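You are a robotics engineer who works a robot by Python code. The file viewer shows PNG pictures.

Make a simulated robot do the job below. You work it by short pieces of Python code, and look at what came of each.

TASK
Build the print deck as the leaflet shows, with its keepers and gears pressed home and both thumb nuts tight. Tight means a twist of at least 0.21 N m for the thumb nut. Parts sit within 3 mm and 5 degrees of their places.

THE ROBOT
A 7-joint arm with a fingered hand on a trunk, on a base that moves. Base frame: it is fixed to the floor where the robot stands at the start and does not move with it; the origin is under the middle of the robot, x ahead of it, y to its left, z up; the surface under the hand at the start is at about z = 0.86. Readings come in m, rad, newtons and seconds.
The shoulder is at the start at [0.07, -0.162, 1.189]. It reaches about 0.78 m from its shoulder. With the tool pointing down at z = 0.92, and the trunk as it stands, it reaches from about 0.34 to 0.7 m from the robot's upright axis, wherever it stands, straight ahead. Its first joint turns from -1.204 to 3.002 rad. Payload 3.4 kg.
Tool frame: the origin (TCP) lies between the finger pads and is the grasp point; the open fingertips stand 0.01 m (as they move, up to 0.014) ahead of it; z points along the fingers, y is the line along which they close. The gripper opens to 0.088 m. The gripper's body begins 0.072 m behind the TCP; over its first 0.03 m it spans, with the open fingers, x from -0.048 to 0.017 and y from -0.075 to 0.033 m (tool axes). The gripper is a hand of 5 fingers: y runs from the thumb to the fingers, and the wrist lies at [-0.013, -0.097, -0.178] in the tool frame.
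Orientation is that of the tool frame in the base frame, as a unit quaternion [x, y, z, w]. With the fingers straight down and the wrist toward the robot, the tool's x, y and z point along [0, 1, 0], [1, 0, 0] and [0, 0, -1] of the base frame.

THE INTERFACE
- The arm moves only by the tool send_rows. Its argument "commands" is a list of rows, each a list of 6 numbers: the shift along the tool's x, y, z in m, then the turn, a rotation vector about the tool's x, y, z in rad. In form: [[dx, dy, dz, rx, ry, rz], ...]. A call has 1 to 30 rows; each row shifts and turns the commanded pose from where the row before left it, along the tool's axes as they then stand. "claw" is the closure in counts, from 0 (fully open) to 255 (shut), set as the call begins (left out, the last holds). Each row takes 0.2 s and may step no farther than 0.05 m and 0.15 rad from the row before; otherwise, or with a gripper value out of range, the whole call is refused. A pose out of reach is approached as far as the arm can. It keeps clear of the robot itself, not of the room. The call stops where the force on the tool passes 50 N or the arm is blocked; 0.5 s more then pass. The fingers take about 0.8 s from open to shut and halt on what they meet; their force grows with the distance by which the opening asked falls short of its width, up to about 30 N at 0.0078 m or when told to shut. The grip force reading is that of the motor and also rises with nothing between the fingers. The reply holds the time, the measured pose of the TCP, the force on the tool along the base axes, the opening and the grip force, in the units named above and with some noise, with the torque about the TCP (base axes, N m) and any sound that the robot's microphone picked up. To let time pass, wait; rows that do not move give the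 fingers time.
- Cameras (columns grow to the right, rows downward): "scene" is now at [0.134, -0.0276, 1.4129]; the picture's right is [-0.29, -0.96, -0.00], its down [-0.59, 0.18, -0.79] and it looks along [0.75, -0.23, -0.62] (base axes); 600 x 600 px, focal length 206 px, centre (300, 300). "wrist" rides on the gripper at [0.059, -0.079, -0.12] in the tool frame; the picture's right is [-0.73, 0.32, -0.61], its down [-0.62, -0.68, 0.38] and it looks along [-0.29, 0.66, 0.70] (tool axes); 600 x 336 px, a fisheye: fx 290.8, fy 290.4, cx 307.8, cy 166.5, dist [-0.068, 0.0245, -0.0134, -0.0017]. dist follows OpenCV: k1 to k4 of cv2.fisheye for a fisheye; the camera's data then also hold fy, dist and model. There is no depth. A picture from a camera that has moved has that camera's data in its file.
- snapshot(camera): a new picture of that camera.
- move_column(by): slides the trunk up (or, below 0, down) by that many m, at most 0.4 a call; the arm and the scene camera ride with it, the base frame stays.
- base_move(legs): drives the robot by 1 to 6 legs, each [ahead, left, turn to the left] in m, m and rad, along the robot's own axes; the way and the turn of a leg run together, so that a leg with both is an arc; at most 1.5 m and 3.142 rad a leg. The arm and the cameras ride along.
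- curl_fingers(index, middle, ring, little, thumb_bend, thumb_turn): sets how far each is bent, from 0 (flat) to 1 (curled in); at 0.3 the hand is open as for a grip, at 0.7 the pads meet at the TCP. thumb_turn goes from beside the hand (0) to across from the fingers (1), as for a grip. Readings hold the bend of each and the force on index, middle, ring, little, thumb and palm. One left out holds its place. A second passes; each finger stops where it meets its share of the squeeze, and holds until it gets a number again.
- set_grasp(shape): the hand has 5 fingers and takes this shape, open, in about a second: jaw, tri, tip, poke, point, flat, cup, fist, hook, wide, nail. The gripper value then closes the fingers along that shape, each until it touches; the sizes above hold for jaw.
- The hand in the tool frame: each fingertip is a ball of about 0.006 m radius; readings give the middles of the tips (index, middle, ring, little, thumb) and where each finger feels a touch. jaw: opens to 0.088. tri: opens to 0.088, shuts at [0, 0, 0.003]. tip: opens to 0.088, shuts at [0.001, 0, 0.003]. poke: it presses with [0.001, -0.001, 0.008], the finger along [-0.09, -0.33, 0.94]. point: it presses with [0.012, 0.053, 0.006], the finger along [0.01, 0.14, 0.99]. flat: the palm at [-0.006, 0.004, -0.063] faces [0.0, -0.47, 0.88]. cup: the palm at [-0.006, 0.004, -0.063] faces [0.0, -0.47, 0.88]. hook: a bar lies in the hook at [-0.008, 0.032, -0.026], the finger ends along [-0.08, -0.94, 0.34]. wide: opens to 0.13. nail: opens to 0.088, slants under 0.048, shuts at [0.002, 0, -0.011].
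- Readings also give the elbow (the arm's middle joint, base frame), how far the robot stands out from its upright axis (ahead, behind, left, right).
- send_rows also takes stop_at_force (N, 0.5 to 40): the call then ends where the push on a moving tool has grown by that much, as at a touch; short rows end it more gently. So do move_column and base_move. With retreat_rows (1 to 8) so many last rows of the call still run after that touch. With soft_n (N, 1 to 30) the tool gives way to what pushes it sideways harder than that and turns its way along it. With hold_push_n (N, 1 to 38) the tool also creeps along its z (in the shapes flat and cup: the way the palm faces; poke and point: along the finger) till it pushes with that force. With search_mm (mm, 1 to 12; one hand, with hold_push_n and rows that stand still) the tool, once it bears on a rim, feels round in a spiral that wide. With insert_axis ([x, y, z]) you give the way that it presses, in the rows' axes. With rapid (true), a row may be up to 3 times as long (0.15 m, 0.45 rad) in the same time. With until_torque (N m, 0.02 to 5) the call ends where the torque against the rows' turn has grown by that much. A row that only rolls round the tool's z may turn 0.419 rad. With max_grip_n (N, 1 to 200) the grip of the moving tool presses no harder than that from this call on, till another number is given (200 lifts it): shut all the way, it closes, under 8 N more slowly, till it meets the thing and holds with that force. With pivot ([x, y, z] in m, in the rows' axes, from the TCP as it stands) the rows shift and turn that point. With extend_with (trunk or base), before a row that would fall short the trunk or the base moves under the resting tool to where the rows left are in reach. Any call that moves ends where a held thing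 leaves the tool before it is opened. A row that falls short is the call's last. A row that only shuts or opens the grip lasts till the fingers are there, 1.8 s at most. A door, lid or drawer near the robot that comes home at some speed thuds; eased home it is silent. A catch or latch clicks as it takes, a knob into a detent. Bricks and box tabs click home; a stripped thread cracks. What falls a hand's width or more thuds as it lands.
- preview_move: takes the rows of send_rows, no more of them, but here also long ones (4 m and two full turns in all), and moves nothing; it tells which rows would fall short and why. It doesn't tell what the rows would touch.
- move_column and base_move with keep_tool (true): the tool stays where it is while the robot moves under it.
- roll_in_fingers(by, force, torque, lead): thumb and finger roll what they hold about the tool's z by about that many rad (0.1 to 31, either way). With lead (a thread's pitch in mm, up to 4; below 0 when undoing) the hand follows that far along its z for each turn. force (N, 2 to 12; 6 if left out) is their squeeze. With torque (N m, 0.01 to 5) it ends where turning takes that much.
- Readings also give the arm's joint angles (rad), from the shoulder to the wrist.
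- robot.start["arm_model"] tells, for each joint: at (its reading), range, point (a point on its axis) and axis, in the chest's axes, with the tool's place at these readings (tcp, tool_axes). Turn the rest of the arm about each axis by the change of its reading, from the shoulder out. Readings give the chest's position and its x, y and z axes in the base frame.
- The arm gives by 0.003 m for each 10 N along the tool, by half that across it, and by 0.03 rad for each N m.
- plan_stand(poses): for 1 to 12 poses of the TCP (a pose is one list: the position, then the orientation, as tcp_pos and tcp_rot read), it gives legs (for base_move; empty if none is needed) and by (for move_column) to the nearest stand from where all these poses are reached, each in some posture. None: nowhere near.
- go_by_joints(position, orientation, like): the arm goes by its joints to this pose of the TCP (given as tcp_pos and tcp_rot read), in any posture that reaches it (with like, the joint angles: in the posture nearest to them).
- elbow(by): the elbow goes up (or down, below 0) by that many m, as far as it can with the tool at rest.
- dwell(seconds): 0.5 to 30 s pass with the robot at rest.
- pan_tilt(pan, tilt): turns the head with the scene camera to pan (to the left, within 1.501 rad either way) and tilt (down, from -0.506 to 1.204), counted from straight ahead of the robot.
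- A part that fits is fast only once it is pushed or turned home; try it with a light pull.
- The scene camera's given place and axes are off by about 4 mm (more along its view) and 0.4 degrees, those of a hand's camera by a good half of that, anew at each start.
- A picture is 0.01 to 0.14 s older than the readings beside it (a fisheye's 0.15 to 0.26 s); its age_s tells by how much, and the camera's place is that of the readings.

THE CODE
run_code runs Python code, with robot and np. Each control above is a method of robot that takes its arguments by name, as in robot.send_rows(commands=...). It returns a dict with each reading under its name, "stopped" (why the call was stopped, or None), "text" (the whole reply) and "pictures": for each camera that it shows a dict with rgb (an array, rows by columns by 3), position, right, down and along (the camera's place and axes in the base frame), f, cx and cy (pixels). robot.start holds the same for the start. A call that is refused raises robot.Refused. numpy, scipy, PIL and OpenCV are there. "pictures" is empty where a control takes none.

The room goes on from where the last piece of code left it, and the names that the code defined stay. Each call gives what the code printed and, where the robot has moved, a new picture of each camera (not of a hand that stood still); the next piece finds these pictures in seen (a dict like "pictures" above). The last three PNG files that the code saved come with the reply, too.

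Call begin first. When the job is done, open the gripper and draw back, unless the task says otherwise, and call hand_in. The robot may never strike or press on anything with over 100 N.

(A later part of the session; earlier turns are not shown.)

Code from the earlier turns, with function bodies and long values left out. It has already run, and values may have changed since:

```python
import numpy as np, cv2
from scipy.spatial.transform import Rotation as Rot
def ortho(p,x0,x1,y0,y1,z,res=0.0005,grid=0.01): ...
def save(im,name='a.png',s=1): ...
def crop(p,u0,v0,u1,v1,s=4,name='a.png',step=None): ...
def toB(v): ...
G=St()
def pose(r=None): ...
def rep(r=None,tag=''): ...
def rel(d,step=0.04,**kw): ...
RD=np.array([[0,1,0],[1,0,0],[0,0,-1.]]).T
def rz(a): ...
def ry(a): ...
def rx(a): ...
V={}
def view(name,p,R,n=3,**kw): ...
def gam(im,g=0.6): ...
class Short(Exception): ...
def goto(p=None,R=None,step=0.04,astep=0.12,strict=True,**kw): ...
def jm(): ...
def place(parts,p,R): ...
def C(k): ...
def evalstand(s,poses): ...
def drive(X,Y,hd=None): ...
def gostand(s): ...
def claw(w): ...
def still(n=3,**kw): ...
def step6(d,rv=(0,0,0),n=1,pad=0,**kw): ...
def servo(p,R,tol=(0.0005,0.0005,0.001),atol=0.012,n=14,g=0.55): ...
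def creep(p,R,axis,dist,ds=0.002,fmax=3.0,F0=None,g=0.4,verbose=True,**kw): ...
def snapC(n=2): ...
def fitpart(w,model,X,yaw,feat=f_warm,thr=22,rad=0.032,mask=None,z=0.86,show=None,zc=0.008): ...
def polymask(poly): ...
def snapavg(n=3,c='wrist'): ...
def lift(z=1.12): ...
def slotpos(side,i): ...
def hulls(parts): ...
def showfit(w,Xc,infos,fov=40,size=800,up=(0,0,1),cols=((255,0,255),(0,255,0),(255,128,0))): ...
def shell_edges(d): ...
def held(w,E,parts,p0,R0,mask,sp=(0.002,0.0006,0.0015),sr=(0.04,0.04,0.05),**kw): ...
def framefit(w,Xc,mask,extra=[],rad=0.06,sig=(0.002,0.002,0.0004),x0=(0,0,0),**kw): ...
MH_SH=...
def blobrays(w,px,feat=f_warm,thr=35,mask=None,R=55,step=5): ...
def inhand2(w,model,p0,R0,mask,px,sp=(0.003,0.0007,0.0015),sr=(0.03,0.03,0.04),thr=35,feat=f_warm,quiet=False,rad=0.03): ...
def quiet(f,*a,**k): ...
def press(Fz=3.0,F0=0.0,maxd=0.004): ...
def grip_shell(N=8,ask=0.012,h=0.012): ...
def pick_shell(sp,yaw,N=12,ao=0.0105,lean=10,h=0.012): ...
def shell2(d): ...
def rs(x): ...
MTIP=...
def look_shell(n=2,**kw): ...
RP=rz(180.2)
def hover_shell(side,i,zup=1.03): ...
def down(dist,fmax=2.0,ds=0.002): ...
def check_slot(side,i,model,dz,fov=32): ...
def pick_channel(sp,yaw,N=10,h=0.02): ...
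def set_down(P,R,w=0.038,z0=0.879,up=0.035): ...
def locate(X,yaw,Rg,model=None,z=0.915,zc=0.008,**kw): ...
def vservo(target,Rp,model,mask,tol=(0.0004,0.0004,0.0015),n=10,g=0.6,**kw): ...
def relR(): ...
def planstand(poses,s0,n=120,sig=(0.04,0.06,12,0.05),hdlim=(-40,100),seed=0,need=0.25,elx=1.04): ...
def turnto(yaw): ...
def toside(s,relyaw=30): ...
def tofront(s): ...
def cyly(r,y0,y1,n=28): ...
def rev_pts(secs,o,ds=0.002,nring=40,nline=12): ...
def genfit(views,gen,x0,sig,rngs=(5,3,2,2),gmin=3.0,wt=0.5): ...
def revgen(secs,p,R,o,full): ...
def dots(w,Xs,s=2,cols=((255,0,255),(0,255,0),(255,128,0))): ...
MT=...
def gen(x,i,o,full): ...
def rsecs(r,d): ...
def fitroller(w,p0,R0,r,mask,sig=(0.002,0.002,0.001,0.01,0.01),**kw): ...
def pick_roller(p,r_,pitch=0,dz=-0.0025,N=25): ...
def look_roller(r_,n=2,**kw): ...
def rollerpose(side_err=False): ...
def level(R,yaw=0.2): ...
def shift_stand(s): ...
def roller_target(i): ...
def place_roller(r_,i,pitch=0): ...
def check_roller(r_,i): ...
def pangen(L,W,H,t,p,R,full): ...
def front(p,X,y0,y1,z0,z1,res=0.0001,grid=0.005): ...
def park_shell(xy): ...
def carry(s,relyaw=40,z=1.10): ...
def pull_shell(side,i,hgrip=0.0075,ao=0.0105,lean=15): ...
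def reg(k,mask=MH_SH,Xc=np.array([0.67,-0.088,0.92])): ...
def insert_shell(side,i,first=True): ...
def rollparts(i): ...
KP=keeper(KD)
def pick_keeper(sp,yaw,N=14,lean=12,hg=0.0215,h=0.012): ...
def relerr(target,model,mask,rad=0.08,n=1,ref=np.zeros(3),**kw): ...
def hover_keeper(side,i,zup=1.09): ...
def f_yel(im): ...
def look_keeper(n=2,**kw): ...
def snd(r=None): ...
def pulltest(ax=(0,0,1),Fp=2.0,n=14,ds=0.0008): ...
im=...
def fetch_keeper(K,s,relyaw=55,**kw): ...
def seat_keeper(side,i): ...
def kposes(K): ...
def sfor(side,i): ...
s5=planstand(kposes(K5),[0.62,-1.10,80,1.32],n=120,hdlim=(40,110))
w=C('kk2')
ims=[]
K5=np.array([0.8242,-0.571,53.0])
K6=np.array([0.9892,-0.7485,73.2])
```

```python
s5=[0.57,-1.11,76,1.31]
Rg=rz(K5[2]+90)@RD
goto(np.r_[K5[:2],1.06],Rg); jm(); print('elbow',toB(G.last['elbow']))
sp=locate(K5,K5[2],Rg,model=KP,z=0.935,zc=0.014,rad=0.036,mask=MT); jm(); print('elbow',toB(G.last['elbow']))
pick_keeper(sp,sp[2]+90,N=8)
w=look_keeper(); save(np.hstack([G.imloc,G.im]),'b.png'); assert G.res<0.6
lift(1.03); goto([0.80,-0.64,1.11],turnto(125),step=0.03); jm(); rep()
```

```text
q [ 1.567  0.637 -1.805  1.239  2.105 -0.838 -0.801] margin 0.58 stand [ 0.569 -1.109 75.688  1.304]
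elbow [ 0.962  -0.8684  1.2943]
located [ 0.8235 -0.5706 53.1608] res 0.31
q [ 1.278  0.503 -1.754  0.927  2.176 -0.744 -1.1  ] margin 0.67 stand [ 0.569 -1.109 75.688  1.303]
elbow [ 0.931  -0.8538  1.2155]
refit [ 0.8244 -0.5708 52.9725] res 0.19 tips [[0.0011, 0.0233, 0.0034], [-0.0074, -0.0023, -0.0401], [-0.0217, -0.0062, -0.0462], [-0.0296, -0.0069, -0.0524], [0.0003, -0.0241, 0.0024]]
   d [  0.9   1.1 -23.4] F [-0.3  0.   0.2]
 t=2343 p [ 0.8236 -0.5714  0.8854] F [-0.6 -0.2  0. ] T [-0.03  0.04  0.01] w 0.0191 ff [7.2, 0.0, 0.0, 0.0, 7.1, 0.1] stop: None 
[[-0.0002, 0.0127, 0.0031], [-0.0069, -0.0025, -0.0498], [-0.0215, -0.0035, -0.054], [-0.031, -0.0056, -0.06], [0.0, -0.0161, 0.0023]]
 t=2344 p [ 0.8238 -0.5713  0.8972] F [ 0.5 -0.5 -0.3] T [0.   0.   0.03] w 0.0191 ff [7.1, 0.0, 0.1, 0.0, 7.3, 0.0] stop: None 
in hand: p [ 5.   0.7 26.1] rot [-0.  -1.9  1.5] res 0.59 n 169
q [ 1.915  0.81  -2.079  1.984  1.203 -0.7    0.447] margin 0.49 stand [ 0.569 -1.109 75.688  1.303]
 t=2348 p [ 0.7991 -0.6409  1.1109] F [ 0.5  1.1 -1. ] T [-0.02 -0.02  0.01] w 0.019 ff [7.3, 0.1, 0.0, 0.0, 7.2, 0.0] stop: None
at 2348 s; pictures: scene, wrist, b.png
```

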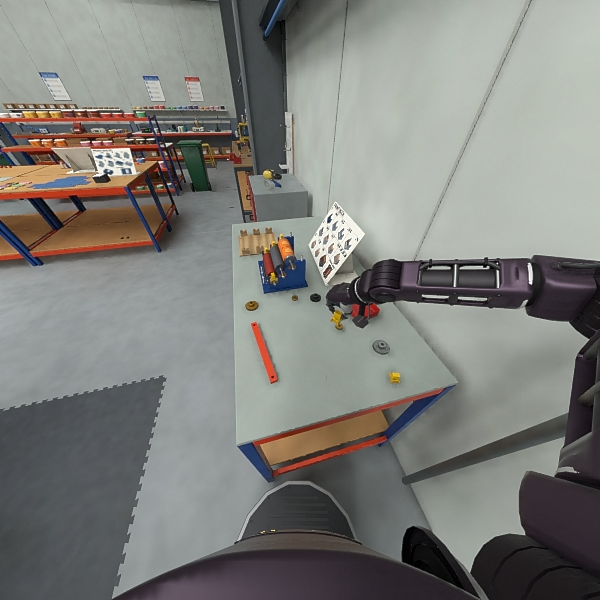

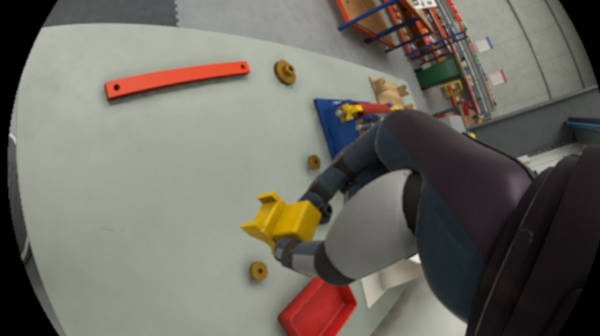

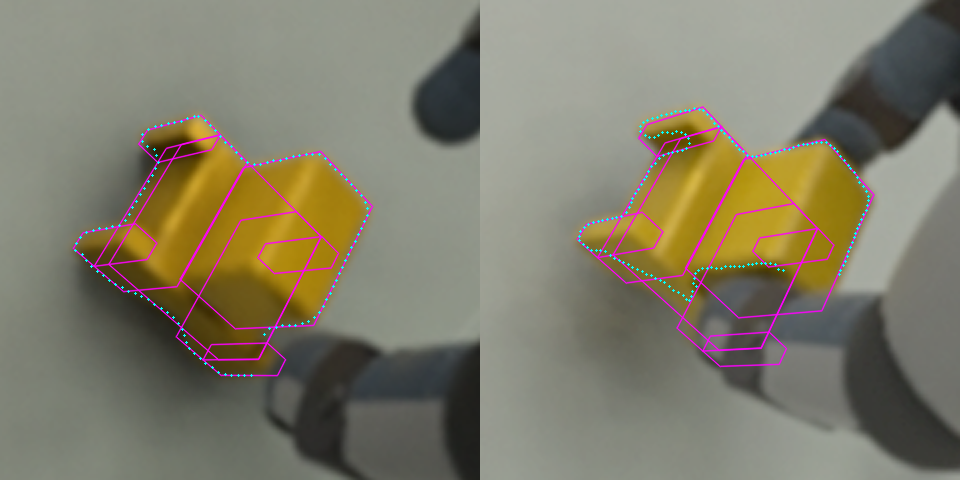

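```python
s=sfor('R',1)
tofront(s); rep()
S0=hover_keeper('R',1,zup=1.10); save(np.hstack([G.im0,G.im1]),'b.png'); rep()
seat_keeper('R',1,off=(0,-0.0003,0))
```

```text
stand [ 0.135 -0.357 25.882  1.393] margin 0.67 elbowX 0.56
q [ 1.913  0.815 -2.077  1.986  1.203 -0.696  0.447] margin 0.49 stand [ 0.123 -0.356 26.356  1.392]
 t=2360 p [ 0.6297 -0.2263  1.2004] F [-0.   0.1 -0.5] T [ 0.01  0.   -0.01] w 0.0184 ff [6.6, 0.1, 0.1, 0.0, 6.6, 0.0] stop: None 
q [ 1.325  0.579 -1.873  1.131  1.991 -0.492 -0.934] margin 0.49 stand [ 0.123 -0.356 26.356  1.389]
in hand: p [ 6.1 -0.1 23.6] rot [-1.8 -1.8  0.9] res 0.32 n 140
  it 0 err mm [  0.5   1.5 -11.9] deg [-1.6 -0.2 -0.9] shift [-1.3 -0.1  0.2] res 0.47 n 133
  it 3 err mm [-0.2 -0.4  0.2] deg [-0.6  0.2 -0.2] shift [-1.   0.6  0.6] res 0.67 n 141
 t=2370 p [ 0.7178 -0.2056  1.0038] F [ 0.3 -0.4 -0.3] T [-0.02  0.    0.01] w 0.0189 ff [7.4, 0.0, 0.1, 0.1, 7.4, 0.0] stop: None 
in hand: p [ 5.8 -0.1 23.6] rot [-2.1 -2.1 -0.3] res 0.30 n 145
  it 0 err mm [-0.6 -0.7  0.2] deg [-0.6  0.4 -1.5] shift [-1.   0.5  0.6] res 0.61 n 140
  it 5 err mm [-0.4  0.2  0.7] deg [-0.3 -0.2 -0.3] shift [-0.9 -0.2  0.3] res 0.60 n 132
  to go [ -0.5   0.  -19. ]
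  down 17.1 of 18.0 mm F [-0.   0.3  0.2] T [-0.03  0.03  0.02] [7.5, 0.0, 0.0, 0.1, 6.9, 0.0]  []
  to go [-1.1  0.7 -2. ]
press [(0.8, 1.2, []), (0.6, 1.6, []), (-0.6, 4.0, ['heard: snap']), (-0.9, 6.0, [])] ['heard: snap']
['heard: pop']
pull [(0.8, 0.4), (0.9, -0.9), (2.9, -0.4), (2.9, -0.4), (2.9, -0.9), (3.3, -0.4), (3.5, 0.1), (3.7, -0.3), (4.4, -0.1)]
Traceback (most recent call last):
  File "code156", line 4, in <module>
    seat_keeper('R',1,off=(0,-0.0003,0))
    ~~~~~~~~~~~^^^^^^^^^^^^^^^^^^^^^^^^^
Short: loose
at 2393 s; pictures: scene, wrist, b.png
```

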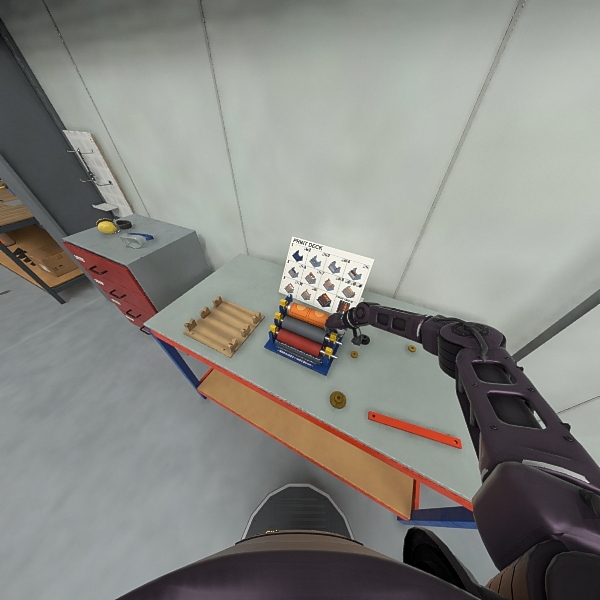

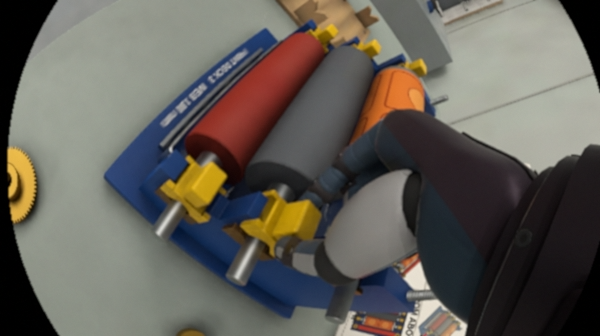

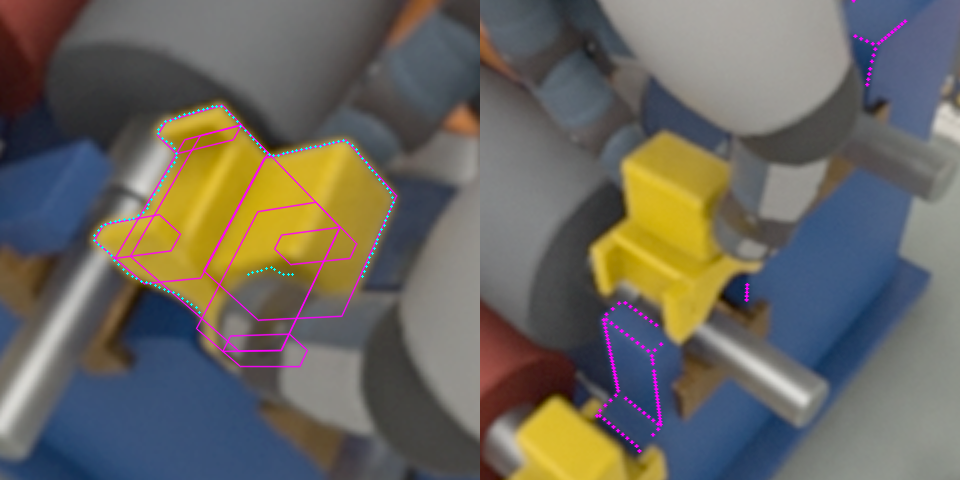

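```python
SOUNDS=[]
def upd(r):
    if 'tcp_pos' in r: G.last=r
    for l in r.get('text','').split('\n'):
        if l.startswith('heard'): SOUNDS.append((r.get('clock'),l)); print('  >>',r.get('clock'),l)
    return r
def press_home(ax=(0,0,-1),Fmax=7.5,Fok=5.5,n=20,ds=0.0008):
    ax=np.array(ax,float); p0=pose()[0]; log=[]; n0=len(SOUNDS)
    for k in range(n):
        r=step6(ax*ds,n=1,pad=3); F=toB(r.get('mean force',r['contact_force'])); f=-F@ax
        log.append((round(float((pose()[0]-p0)@ax)*1000,1),round(float(f),1)))
        if f>Fmax or (len(SOUNDS)>n0 and f>Fok): break
    print('press',log); return f
def release_keeper(side,i,f):
    S0=slotpos(side,i)
    step6([0,0,max(0,f-3)*0.0004],pad=2); still(5,claw=claw(0.029)); rep(); rel([0,0,0.05],step=0.008)
    goto(S0+[0.02,-0.01,0.115],rz(80)@RD,strict=False)
    im=check_slot(side,i,KP,-0.016,24); save(im,'a.png')
    G.placed+=place(KP,S0+[0,0,-0.016],RP)
f=press_home(); release_keeper('R',1,f)
```

```text
press [(0.3, -0.0), (1.8, 0.4), (2.0, 0.4), (1.7, 0.4), (3.5, 1.2), (3.5, 1.9), (3.9, 2.0), (4.4, 2.6), (5.2, 3.8), (5.6, 4.6), (5.7, 5.0), (6.5, 5.9), (6.6, 6.7), (6.8, 8.3)]
 t=2409 p [ 0.7189 -0.2075  0.9825] F [ 0.3 -4.2  2.2] T [0.08 0.03 0.  ] w 0.027 ff [4.4, 0.0, 0.1, 0.0, 0.0, 0.1] stop: None 
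frame shift [-0.13  0.62  0.19] sd [0.12 0.16 0.41] res 0.60 n 372
at 2412 s; pictures: scene, wrist, a.png
```

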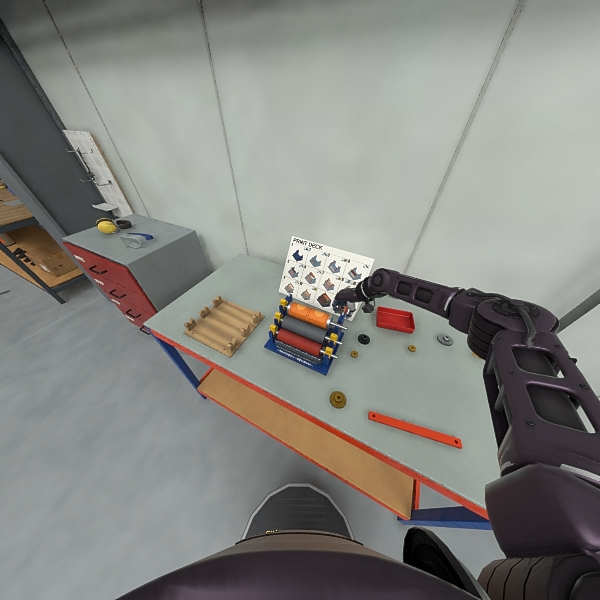

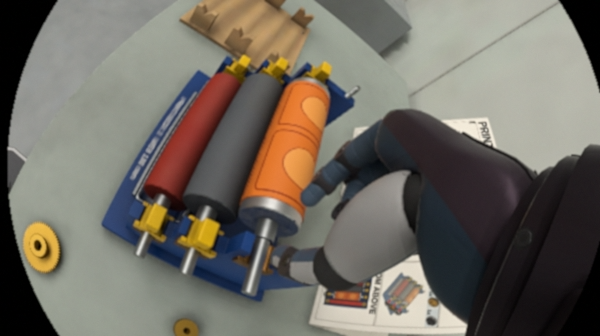

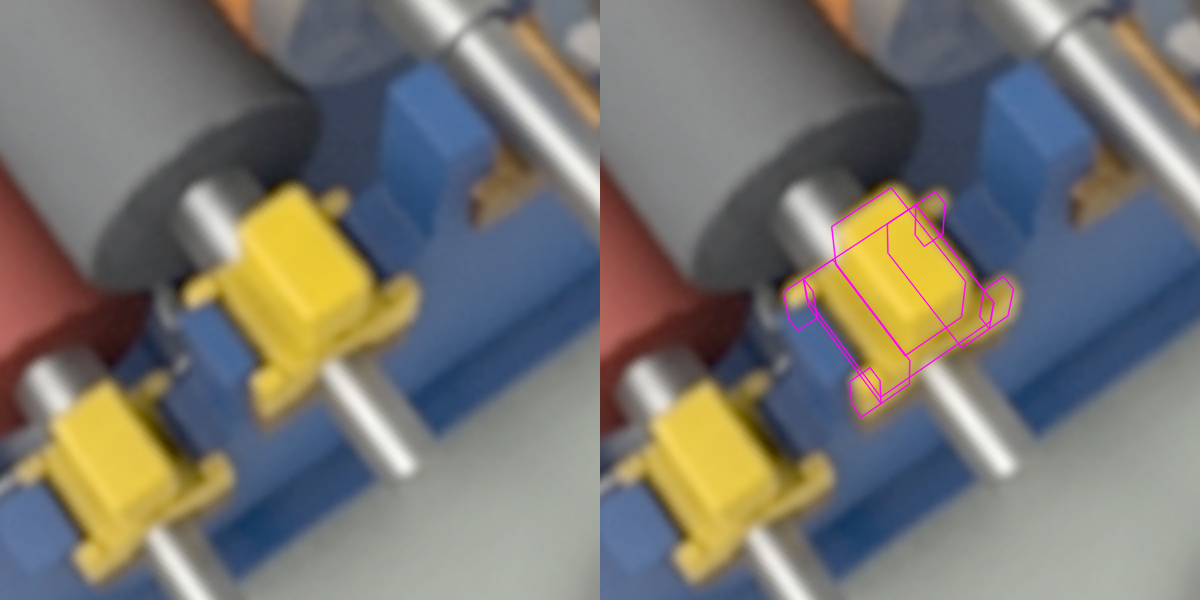

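```python
upd(robot.set_grasp(shape='poke')); print(G.last['fingertips'],G.last['bend'])
PK=np.array([0.001,-0.001,0.008])
def poke_keeper(side,i,Fmax=10,yaw=90):
    Rp=rz(yaw)@rx(-12)@RD; top=slotpos(side,i)+[0,0,0.015]
    tipc=np.array(G.last['fingertips'][0]); P=top+[0,0,0.006]-Rp@tipc
    p0=pose()[0]; zup=max(p0[2],P[2]+0.05)
    goto(np.r_[p0[:2],zup]); goto(np.r_[P[:2],zup],Rp,step=0.03); goto(P+[0,0,0.02],Rp,step=0.015); servo(P+[0,0,0.008],Rp,tol=(.001,.001,.002),n=4)
    d,F,st=down(0.007,fmax=3)
    f=press_home(Fmax=Fmax,Fok=7,ds=0.001)
    print(side,i,'tip over top by %.1f'%((pose()[0][2]-P[2])*1000),G.last['finger forces'],G.last['touch'][0])
    G.w=snapC(1); rel([0,0,0.02],step=0.008)
poke_keeper('R',1); save(gam(G.w['rgb'],0.7),'a.png',2)
```

```text
[[0.0015, 0.004, 0.0045], [-0.0067, -0.0018, -0.0349], [-0.02, -0.0051, -0.0404], [-0.0332, -0.0079, -0.0456], [0.0103, 0.001, -0.032]] [0.68, 0.9, 0.91, 0.92, 1.0, 0.92]
  down 6.8 of 7.0 mm F [-0.   0.1  0.2] T [ 0.01 -0.02  0.01] [0.0, 0.1, 0.1, 0.0, 0.0, 0.1]  []
  >> 2423.7 heard: snap
press [(-1.4, 0.1), (0.3, 0.3), (0.5, 2.7), (0.3, 4.9), (0.0, 5.0), (0.1, 8.7)]
R 1 tip over top by 0.9 [8.7, 0.0, 0.1, 0.0, 0.0, 0.0] [0.0041, 0.0031, 0.0084]
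at 2427 s; pictures: scene, wrist, a.png
```

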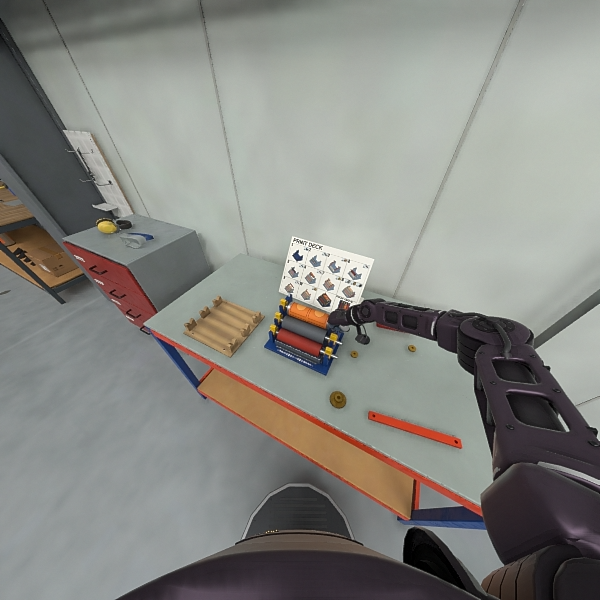

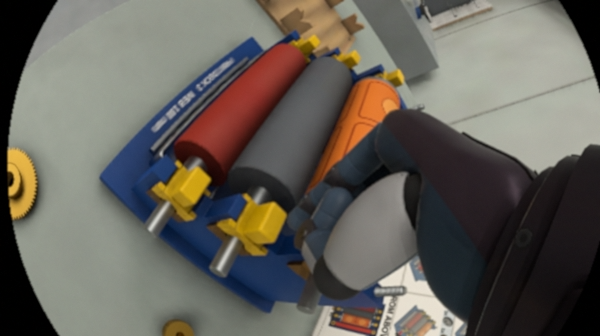

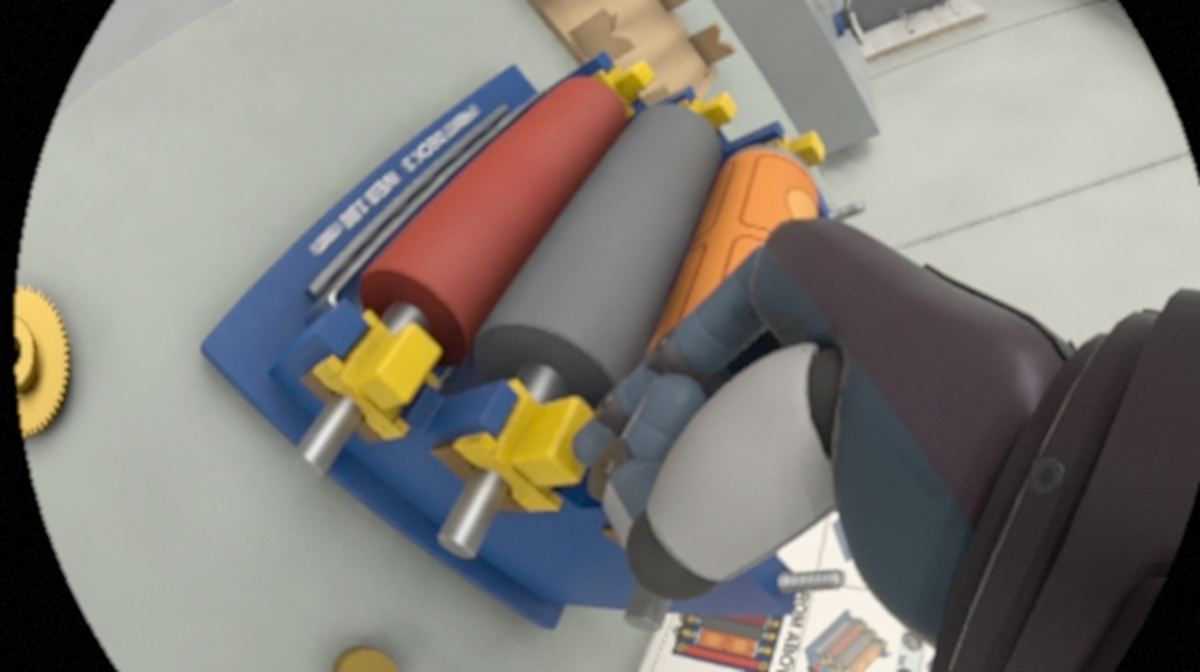

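```python
poke_keeper('R',0)
lift(1.10); upd(robot.set_grasp(shape='tip')); still(3,claw=claw(0.03))
def aposes(K): 
    Rg=rz(K[2])@RD; return [(np.r_[K[:2],0.885],Rg),(np.r_[K[:2],1.0],Rg)]
s6=planstand(aposes(K6)+[([0.86,-0.68,0.885],rz(50)@RD)],[0.47,-1.12,55,1.33],n=120,hdlim=(20,100),elx=0.98)
print(evalstand([0.55,-1.10,88,1.30],kposes(K6)))
```

```text
down 6.2 of 7.0 mm F [0.1 0.3 2.3] T [-0.05  0.05  0.01] [2.4, 0.0, 0.0, 0.0, 0.0, 0.0]  []
press [(0.1, 4.9), (0.1, 7.4), (0.8, 8.5), (1.4, 9.8), (1.5, 10.8)]
R 0 tip over top by 1.0 [10.7, 0.0, 0.1, 0.0, 0.1, 0.0] [0.0039, 0.0034, 0.0085]
stand [ 0.36  -1.155 74.969  1.249] margin 0.61 elbowX 0.83
(np.float64(0.3074559028029076), np.float64(1.0222685228307786), [array([ 0.5933,  1.3675, -1.2991,  1.2653,  2.5344, -0.8146, -2.1706]), array([ 0.8075,  1.6588, -1.1788,  1.5925,  2.3563, -0.9978, -1.7912]), array([ 0.7657,  1.3731, -1.2858,  1.2358,  2.3364, -1.1063, -1.8435])])
at 2444 s; pictures: scene, wrist
```

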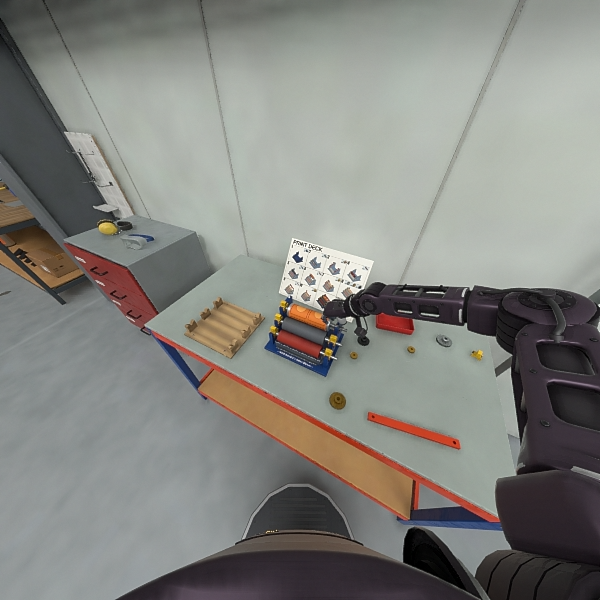

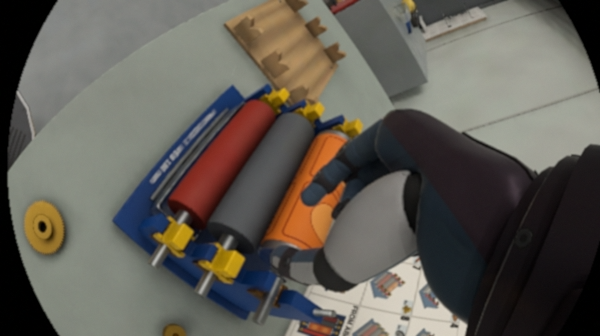

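```python
Rg6=lambda a: rz(a)@ry(-6)@RD
s6=planstand([(np.r_[K6[:2],0.885],Rg6(73)),(np.r_[K6[:2],1.0],Rg6(73))],[0.45,-1.12,60,1.30],n=80,hdlim=(40,90),elx=0.96)
toside(s6,relyaw=15); print('elbow',toB(G.last['elbow']))
goto(np.r_[K6[:2],1.06],Rg6(K6[2])); jm(); print('elbow',toB(G.last['elbow']))
sp=locate(K6,K6[2],Rg6(K6[2]),model=KP,z=0.935,zc=0.014,rad=0.036,mask=MT); jm(); save(G.im,'a.png')
```

```text
stand [ 0.471 -1.124 40.477  1.251] margin 0.66 elbowX 0.92
q [ 1.785  0.909 -1.74   2.124  1.028 -1.297  0.983] margin 0.12 stand [ 0.16  -1.115 50.191  1.252]
q [ 1.784  0.909 -1.74   2.126  1.026 -1.299  0.986] margin 0.11 stand [ 0.472 -1.124 40.336  1.253]
elbow [ 0.9331 -1.2401  1.292 ]
q [ 1.571  0.531 -1.677  1.363  1.337 -0.752  0.382] margin 0.66 stand [ 0.472 -1.124 40.336  1.258]
elbow [ 0.9291 -1.1192  1.2553]
located [ 0.9878 -0.7486 72.236 ] res 0.20
q [ 1.321  0.464 -1.688  1.162  1.253 -0.538  0.281] margin 0.54 stand [ 0.472 -1.124 40.336  1.258]
at 2463 s; pictures: scene, wrist, a.png
```

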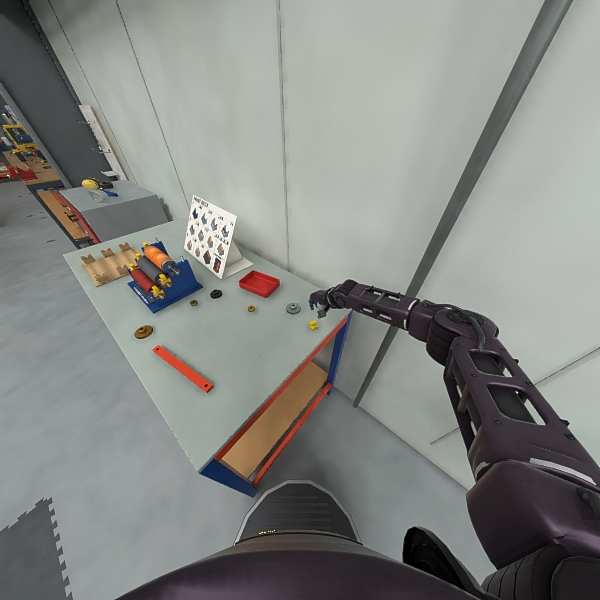

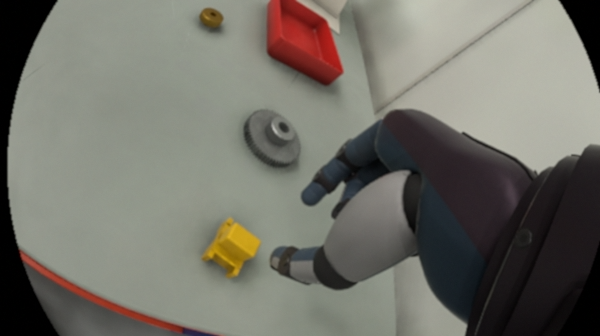

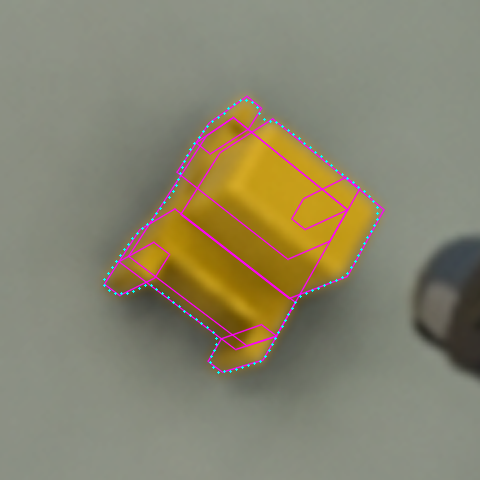

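```python
V['gg3']=snapavg(3)
yaw=sp[2]; hg=0.0235
Rs=rz(yaw+180); Rg=Rg6(yaw); G.RS=Rg.T@Rs; tip=np.array([0.0005,0,0.003])
still(3,claw=claw(0.026))
P=np.r_[sp[:2],0.86+hg]-Rg@tip
goto(P+[0,0,0.022],Rg,step=0.02); servo(P+[0,0,0.022],Rg,tol=(.001,.001,.002),n=4)
s,F=creep(P+[0,0,0.022],Rg,[0,0,-1],0.022,ds=0.005,fmax=1.5,verbose=1,g=0.3); assert s>0.02
servo(P,Rg,tol=(.0008,.0008,.0012),n=4)
still(8,claw=255,max_grip_n=10); still(2); rep(); print(G.last['fingertips'])
G.p0=tip+G.RS@[0,0,-hg]
rel([0,0,0.015],step=0.004); rep()
w=snapC(2); crop(w,220,160,350,290,s=6,name='a.png')
G.hp,G.hR=inhand2(w,KP,G.p0,G.RS,MTIP,(280,222),sp=(0.002,0.0007,0.0015),sr=(0.04,0.1,0.06),rad=0.036,feat=f_yel,thr=50); save(G.im,'b.png')
```

```text
d [ -0.   -0.1 -23.5] F [ 0.6 -0.2  0.5]
 t=2475 p [ 0.9886 -0.7492  0.8868] F [ 0.5  0.4 -0.5] T [0.   0.   0.03] w 0.0086 ff [9.3, 0.0, 0.0, 0.1, 9.3, 0.1] stop: None 
[[0.001, 0.0079, 0.0033], [-0.0072, -0.0013, -0.0481], [-0.0206, -0.0035, -0.0546], [-0.0309, -0.0039, -0.06], [-0.0006, -0.0131, 0.0023]]
 t=2476 p [ 0.9899 -0.7494  0.9022] F [ 0.1 -0.1  0.4] T [-0.01 -0.03 -0.01] w 0.0086 ff [9.3, 0.0, 0.0, 0.1, 9.3, 0.0] stop: None 
in hand: p [ 0.4 -1.9 28.6] rot [-0.4 -0.5 -1. ] res 0.40 n 146
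at 2477 s; pictures: scene, wrist, a.png, b.png
```

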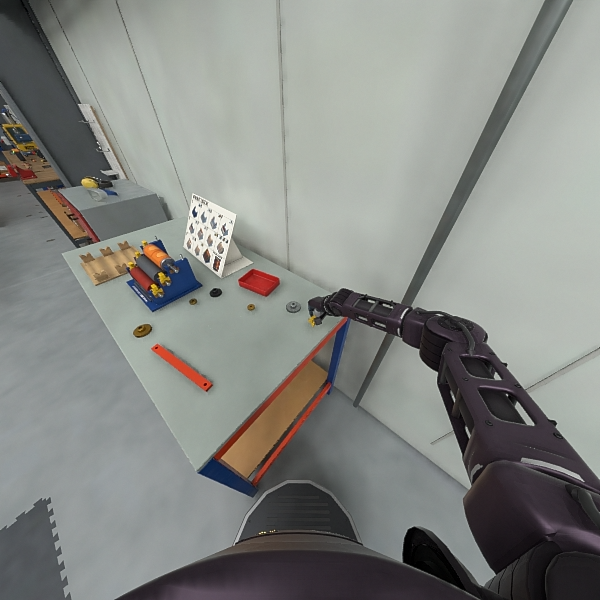

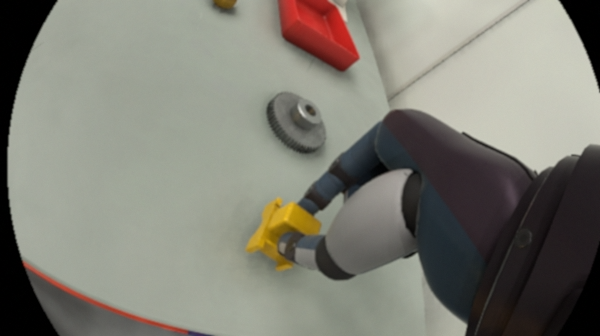

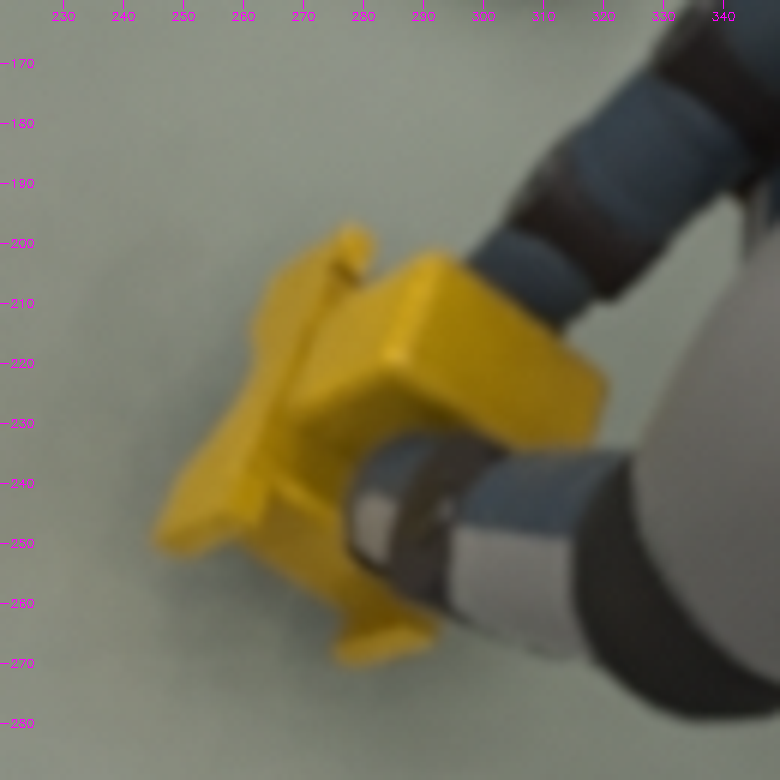

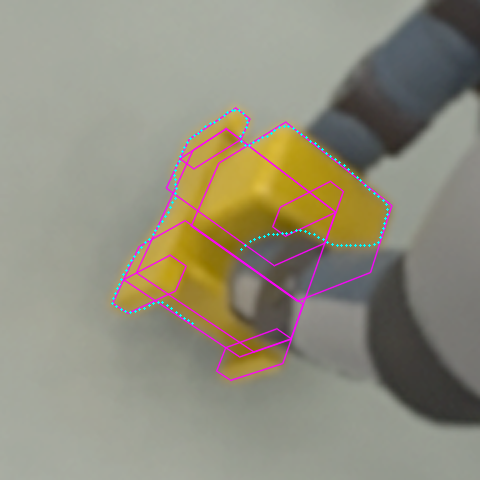

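```python
MTA=polymask([(275,238),(283,228),(300,228),(308,231),(345,230),(345,290),(296,268),(290,262),(275,255)])
MTIP0=MTIP; MTIP=MTA
def look_keeper(n=2,**kw):
    w=snapC(n); G.hp,G.hR=inhand2(w,KP,G.p0,G.RS,MTIP,(280,222),sp=(0.002,0.0007,0.0015),sr=(0.04,0.1,0.06),rad=0.036,feat=f_yel,thr=50,**kw); return w
look_keeper(1)
R2=rz(0.2)@ry(-6)@RD
s=planstand([(slotpos('R',2)+[0,0,0.008],R2),(slotpos('R',2)+[0,0,0.10],R2)],[0.17,0.1,-12,1.38],n=60)
lift(1.03); goto([0.93,-0.85,1.10],turnto(55),step=0.03); jm()
drive(0.30,-1.12,30); drive(0.14,-1.10,s[2]); gostand(s); jm(); rep()
S0=hover_keeper('R',2,zup=1.10); save(np.hstack([G.im0,G.im1]),'a.png'); rep()
```

```text
in hand: p [ 0.5 -2.1 27.8] rot [-1.  -0.7 -1.4] res 0.35 n 141
stand [ 0.163  0.128 -7.83   1.377] margin 0.65 elbowX 0.39
q [ 1.585  0.806 -1.567  2.03   0.932 -1.182  1.091] margin 0.23 stand [ 0.472 -1.124 40.336  1.259]
q [ 1.576  0.806 -1.557  2.028  0.934 -1.185  1.084] margin 0.23 stand [ 0.167  0.121 -7.391  1.378]
 t=2494 p [ 0.6798 -0.042   1.2158] F [ 0.2 -0.2  0. ] T [ 0.03 -0.01 -0.01] w 0.0067 ff [9.4, 0.0, 0.0, 0.1, 9.3, 0.0] stop: None 
q [ 1.216  0.801 -1.555  1.274  0.962 -0.614  0.665] margin 0.61 stand [ 0.167  0.121 -7.391  1.386]
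in hand: p [ 0.5 -2.3 27.4] rot [-0.  -1.3 -2.4] res 0.34 n 147
  it 0 err mm [ -1.9  -1.3 -10.3] deg [ 0.7 -0.6 -0.9] shift [-0.1  1.2  0.9] res 0.43 n 184
  it 5 err mm [ 0.4 -0.4 -0.4] deg [ 0.1 -0.2 -0.2] shift [-1.2  0.9  1. ] res 0.39 n 178
 t=2506 p [ 0.762  -0.2079  1.0427] F [ 0.1  0.  -0.5] T [ 0.01  0.   -0.01] w 0.0087 ff [10.2, 0.0, 0.0, 0.1, 10.2, 0.1] stop: None
at 2506 s; pictures: scene, wrist, a.png
```

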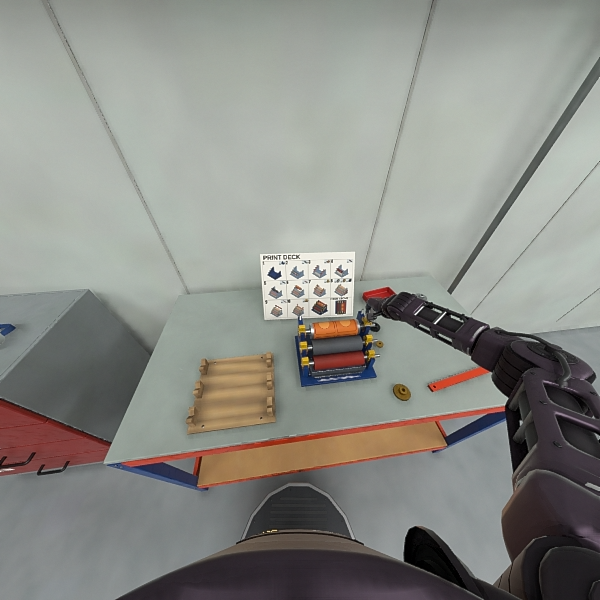

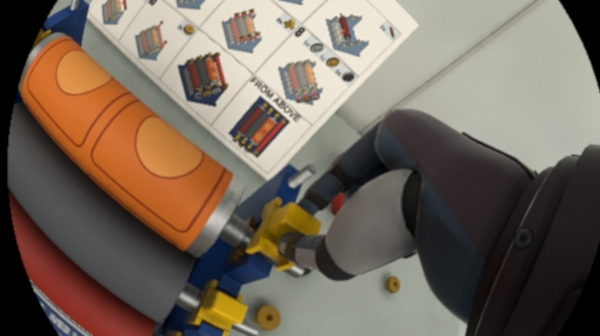

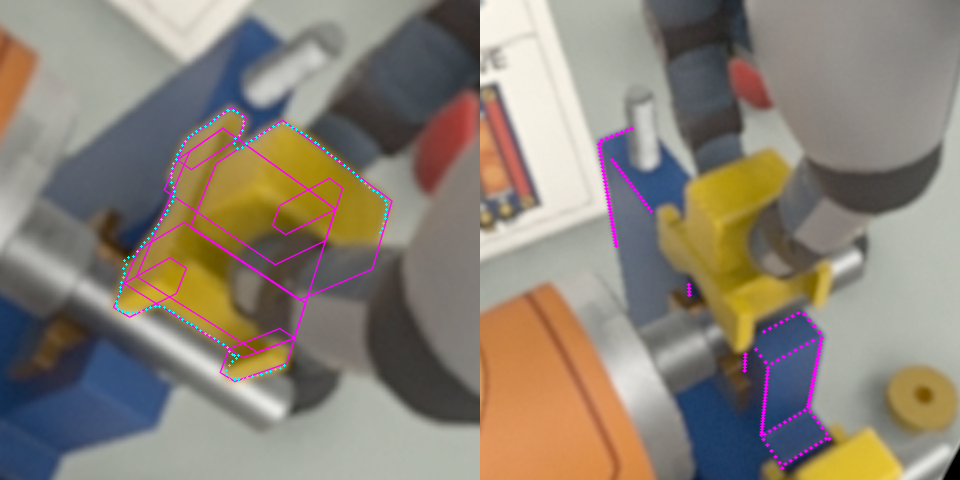

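```python
def lower_keeper(side,i,off=(0,0,0)):
    S0=slotpos(side,i)+np.array(off)
    for tr in range(3):
        look_keeper(2); G.im0=G.im; assert G.res<0.6
        vservo(S0+[0,0,0.004],RP,KP,MH_SH,tol=(0.0004,0.0004,0.002))
        for k in range(5):
            e,Rn=relerr(S0+[0,0,-0.016],KP,MH_SH); print('  to go',np.round(e*1000,1))
            if e[2]>-0.0022: break
            if k: step6(np.r_[np.clip(e[:2]*0.6,-0.0006,0.0006),0])
            d,F,st=down(-e[2]-0.001,fmax=3.5)
            if F[2]>1.5: e,Rn=relerr(S0+[0,0,-0.016],KP,MH_SH); print('  held at',np.round(e*1000,1)); break
        if e[2]>-0.004: break
        rel([0,0,0.004-(-e[2]-0.016)+0.002])
    else: raise Short('not in')
lower_keeper('R',2)
f=press_home(Fmax=9)
step6([0,0,max(0,f-3)*0.0004],pad=2); still(5,claw=claw(0.021)); rep(); rel([0,0,0.05],step=0.008)
goto(S0+[0.02,-0.01,0.115],rz(20)@RD,strict=False)
im=check_slot('R',2,KP,-0.016,24); save(im,'a.png'); G.placed+=place(KP,S0+[0,0,-0.016],RP); print(SOUNDS)
```

```text
in hand: p [ 0.3 -2.3 27.1] rot [-2.  -2.5 -2.8] res 0.45 n 156
  it 0 err mm [ 0.5 -0.3 -0.8] deg [ 1.4  1.8 -0.4] shift [-1.2  1.   1.1] res 0.35 n 179
  it 1 err mm [ 0.1 -0.2 -0.6] deg [ 0.4  0.5 -0.2] shift [-0.8  0.6  0.9] res 0.39 n 180
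  to go [ -0.1  -0.1 -20.4]
  down 6.8 of 19.4 mm F [0.1 0.9 2.3] T [0.02 0.04 0.  ] [9.9, 0.1, 0.0, 0.0, 10.0, 0.0] stopped in row 6: the force on the tool  []
  held at [  0.7  -1.1 -14.7]
in hand: p [ 0.5 -3.5 26.9] rot [  0.1   1.  -22.1] res 0.47 n 151
  it 0 err mm [ 2.2 -0.6 -1. ] deg [ -1.3  -1.2 -19.6] shift [-0.9 -0.2  0.4] res 0.37 n 178
  it 3 err mm [-0.4  0.4  0.4] deg [-0.2 -0.1 -0.9] shift [-1.  -0.3  0.7] res 0.25 n 181
  to go [ -0.5   0.4 -19.6]
  down 3.8 of 18.6 mm F [0.2 0.2 1.3] T [-0.01 -0.03 -0.02] [9.8, 0.1, 0.0, 0.1, 9.7, 0.1] stopped in row 5: the force on the tool  []
  to go [ -0.9   0.4 -14.7]
  down 0.5 of 13.7 mm F [-0.1 -0.3  1.5] T [-0.02  0.02  0.03] [9.8, 0.0, 0.0, 0.0, 9.8, 0.0] stopped in row 3: the force on the tool  []
  held at [  0.1   0.  -14.5]
in hand: p [ 3.8 -2.  28. ] rot [-0.5  2.4 -0.8] res 0.55 n 182
  it 0 err mm [-2.3 -2.6 -1.3] deg [-3.6  0.8 20.1] shift [-1.8  0.9  1.3] res 0.29 n 185
  it 3 err mm [-0.1 -0.1  0.1] deg [-0.3 -0.2  0.6] shift [-0.3  0.2  0.9] res 0.37 n 192
  to go [ -0.1  -0.3 -19.8]
  down 6.7 of 18.8 mm F [-0.2 -0.2  0.5] T [-0.03 -0.01 -0.01] [9.8, 0.1, 0.1, 0.0, 9.7, 0.0] stopped in row 6: the force on the tool  []
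  to go [  0.5  -0.3 -13.5]
  down 0.4 of 12.5 mm F [-0.2 -0.5  1.4] T [0.03 0.03 0.03] [10.1, 0.1, 0.0, 0.1, 10.2, 0.0] stopped in row 3: the force on the tool  []
  to go [  0.2  -0.3 -13.2]
  down 0.2 of 12.2 mm F [0.  0.3 1.6] T [ 0.    0.02 -0.04] [9.5, 0.0, 0.0, 0.0, 9.2, 0.0] stopped in row 3: the force on the tool  []
  held at [  0.1  -0.6 -13.2]
Traceback (most recent call last):
  File "code163", line 15, in <module>
    lower_keeper('R',2)
    ~~~~~~~~~~~~^^^^^^^
  File "code163", line 14, in lower_keeper
    else: raise Short('not in')
          ^^^^^^^^^^^^^^^^^^^^^
Short: not in
at 2539 s; pictures: scene, wrist
```

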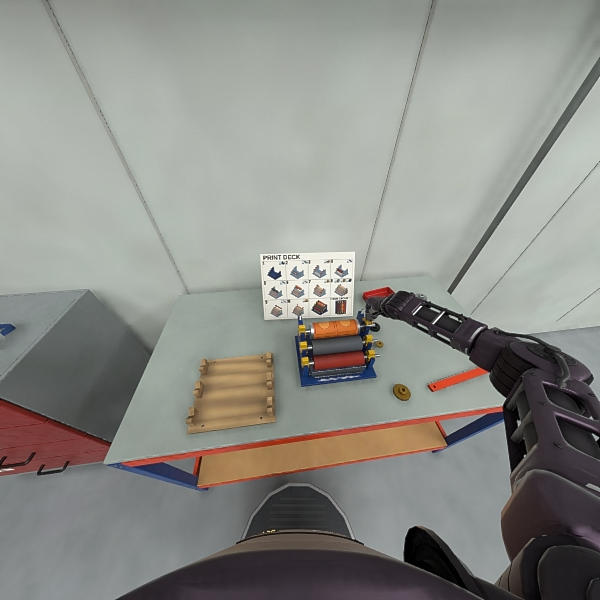

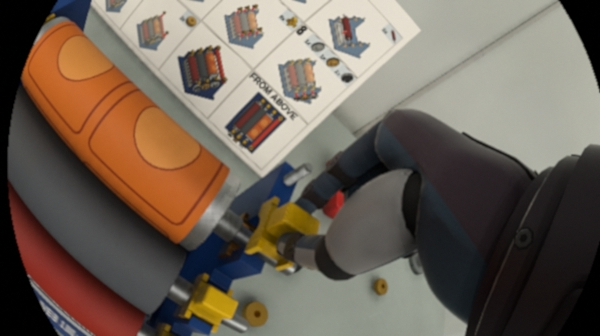

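```python
im0=G.im0; imw=showfit(G.w,S0+[0.0,0,0.005],[G.inf],26,480)
print(G.last['fingertips'],G.last['touch'])
w=look_keeper(3); e,Rn=relerr(S0+[0,0,0.004],KP,MH_SH); print(e*1000,np.degrees(Rot.from_matrix(RP@Rn.T).as_rotvec()))
save(np.hstack([im0,G.im,imw]),'a.png'); crop(gam(w['rgb'],0.7),210,160,340,300,s=6,name='b.png')
```

```text
[[0.0028, 0.0088, 0.0045], [-0.0071, -0.0019, -0.0494], [-0.0206, -0.0035, -0.0546], [-0.0309, -0.0039, -0.06], [0.0006, -0.0129, 0.0017]] [[0.0021, 0.0054, 0.0033], None, None, None, [0.0017, -0.0088, 0.003]]
in hand: p [ 1.8 -2.9 27.4] rot [-0.8  0.7 -9.8] res 0.42 n 166
[-0.0802  2.5505 -2.6298] [ 2.253   0.2437 -8.6744]
at 2540 s; pictures: scene, wrist, a.png, b.png
```

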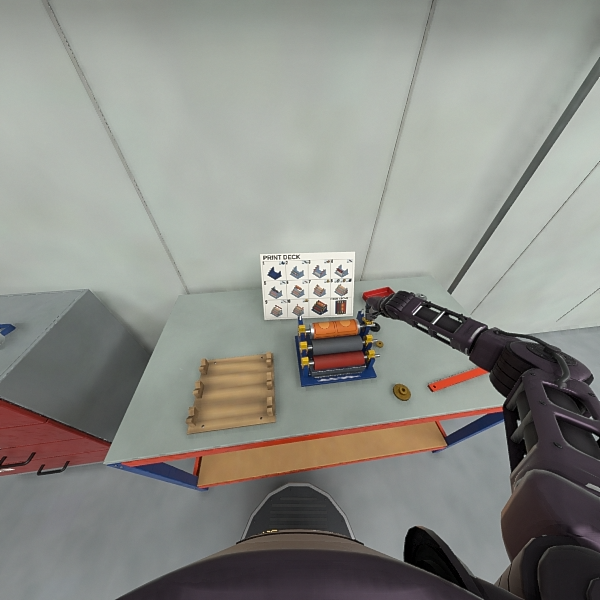

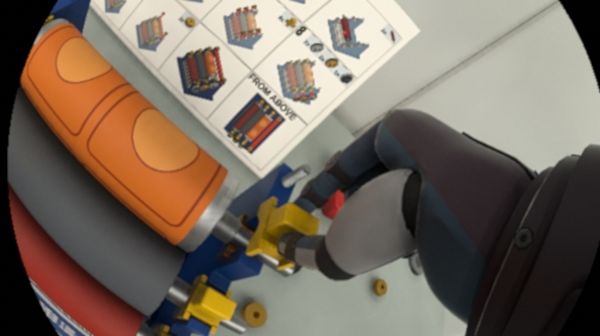

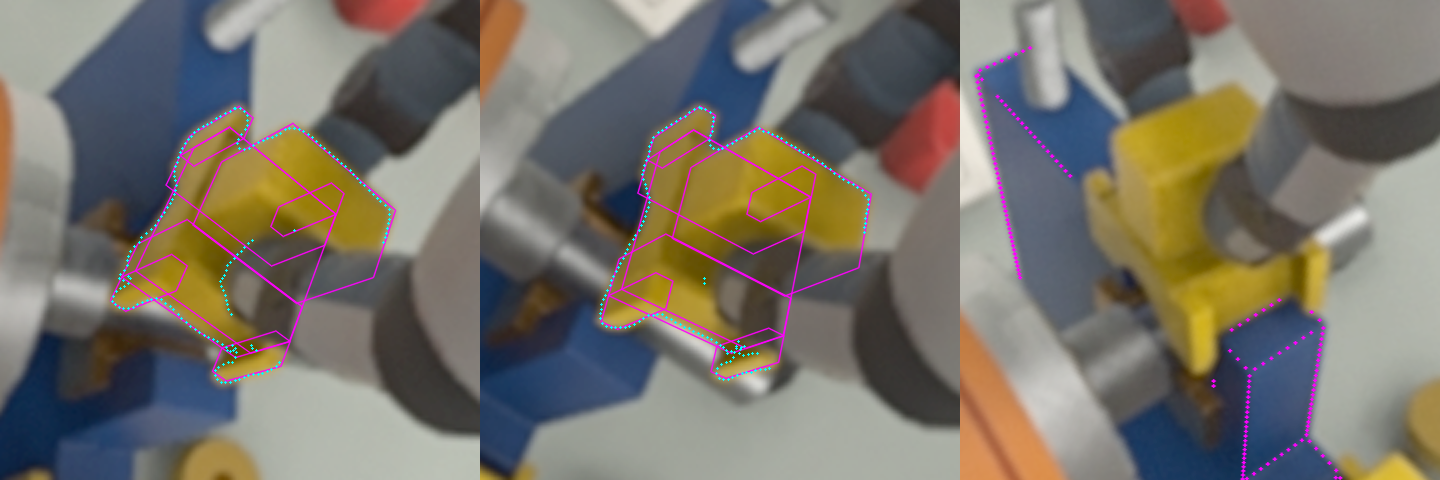

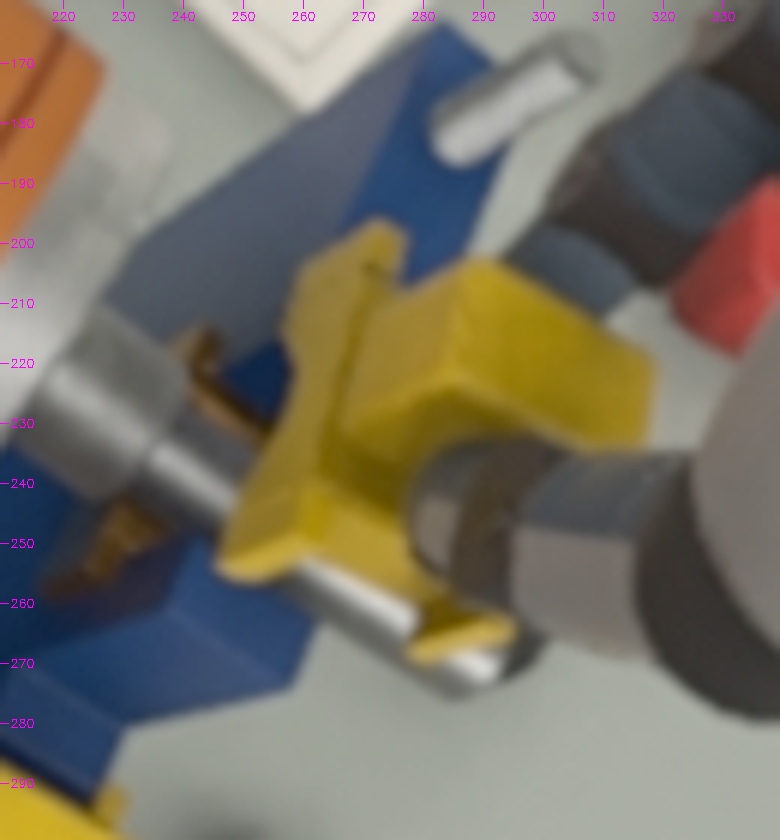

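```python
still(4,claw=255,max_grip_n=6); print(G.last['fingertips'][0],G.last['fingertips'][4],G.last['finger forces'])
for k in range(3):
    upd(robot.dwell(seconds=1.5)); look_keeper(2)
save(G.im,'a.png')
```

```text
[0.0007, 0.01, 0.0043] [0.0021, -0.0131, 0.0016] [6.2, 0.0, 0.1, 0.1, 6.4, 0.1]
in hand: p [ 1.2 -2.1 27.2] rot [-2.1 -1.3  1.2] res 0.59 n 174
in hand: p [ 0.3 -1.7 27.5] rot [-3.1 -1.  -4.1] res 0.46 n 125
in hand: p [ 0.4 -1.7 27.7] rot [-2.5 -0.7 -4.2] res 0.40 n 127
at 2547 s; pictures: scene, wrist, a.png
```

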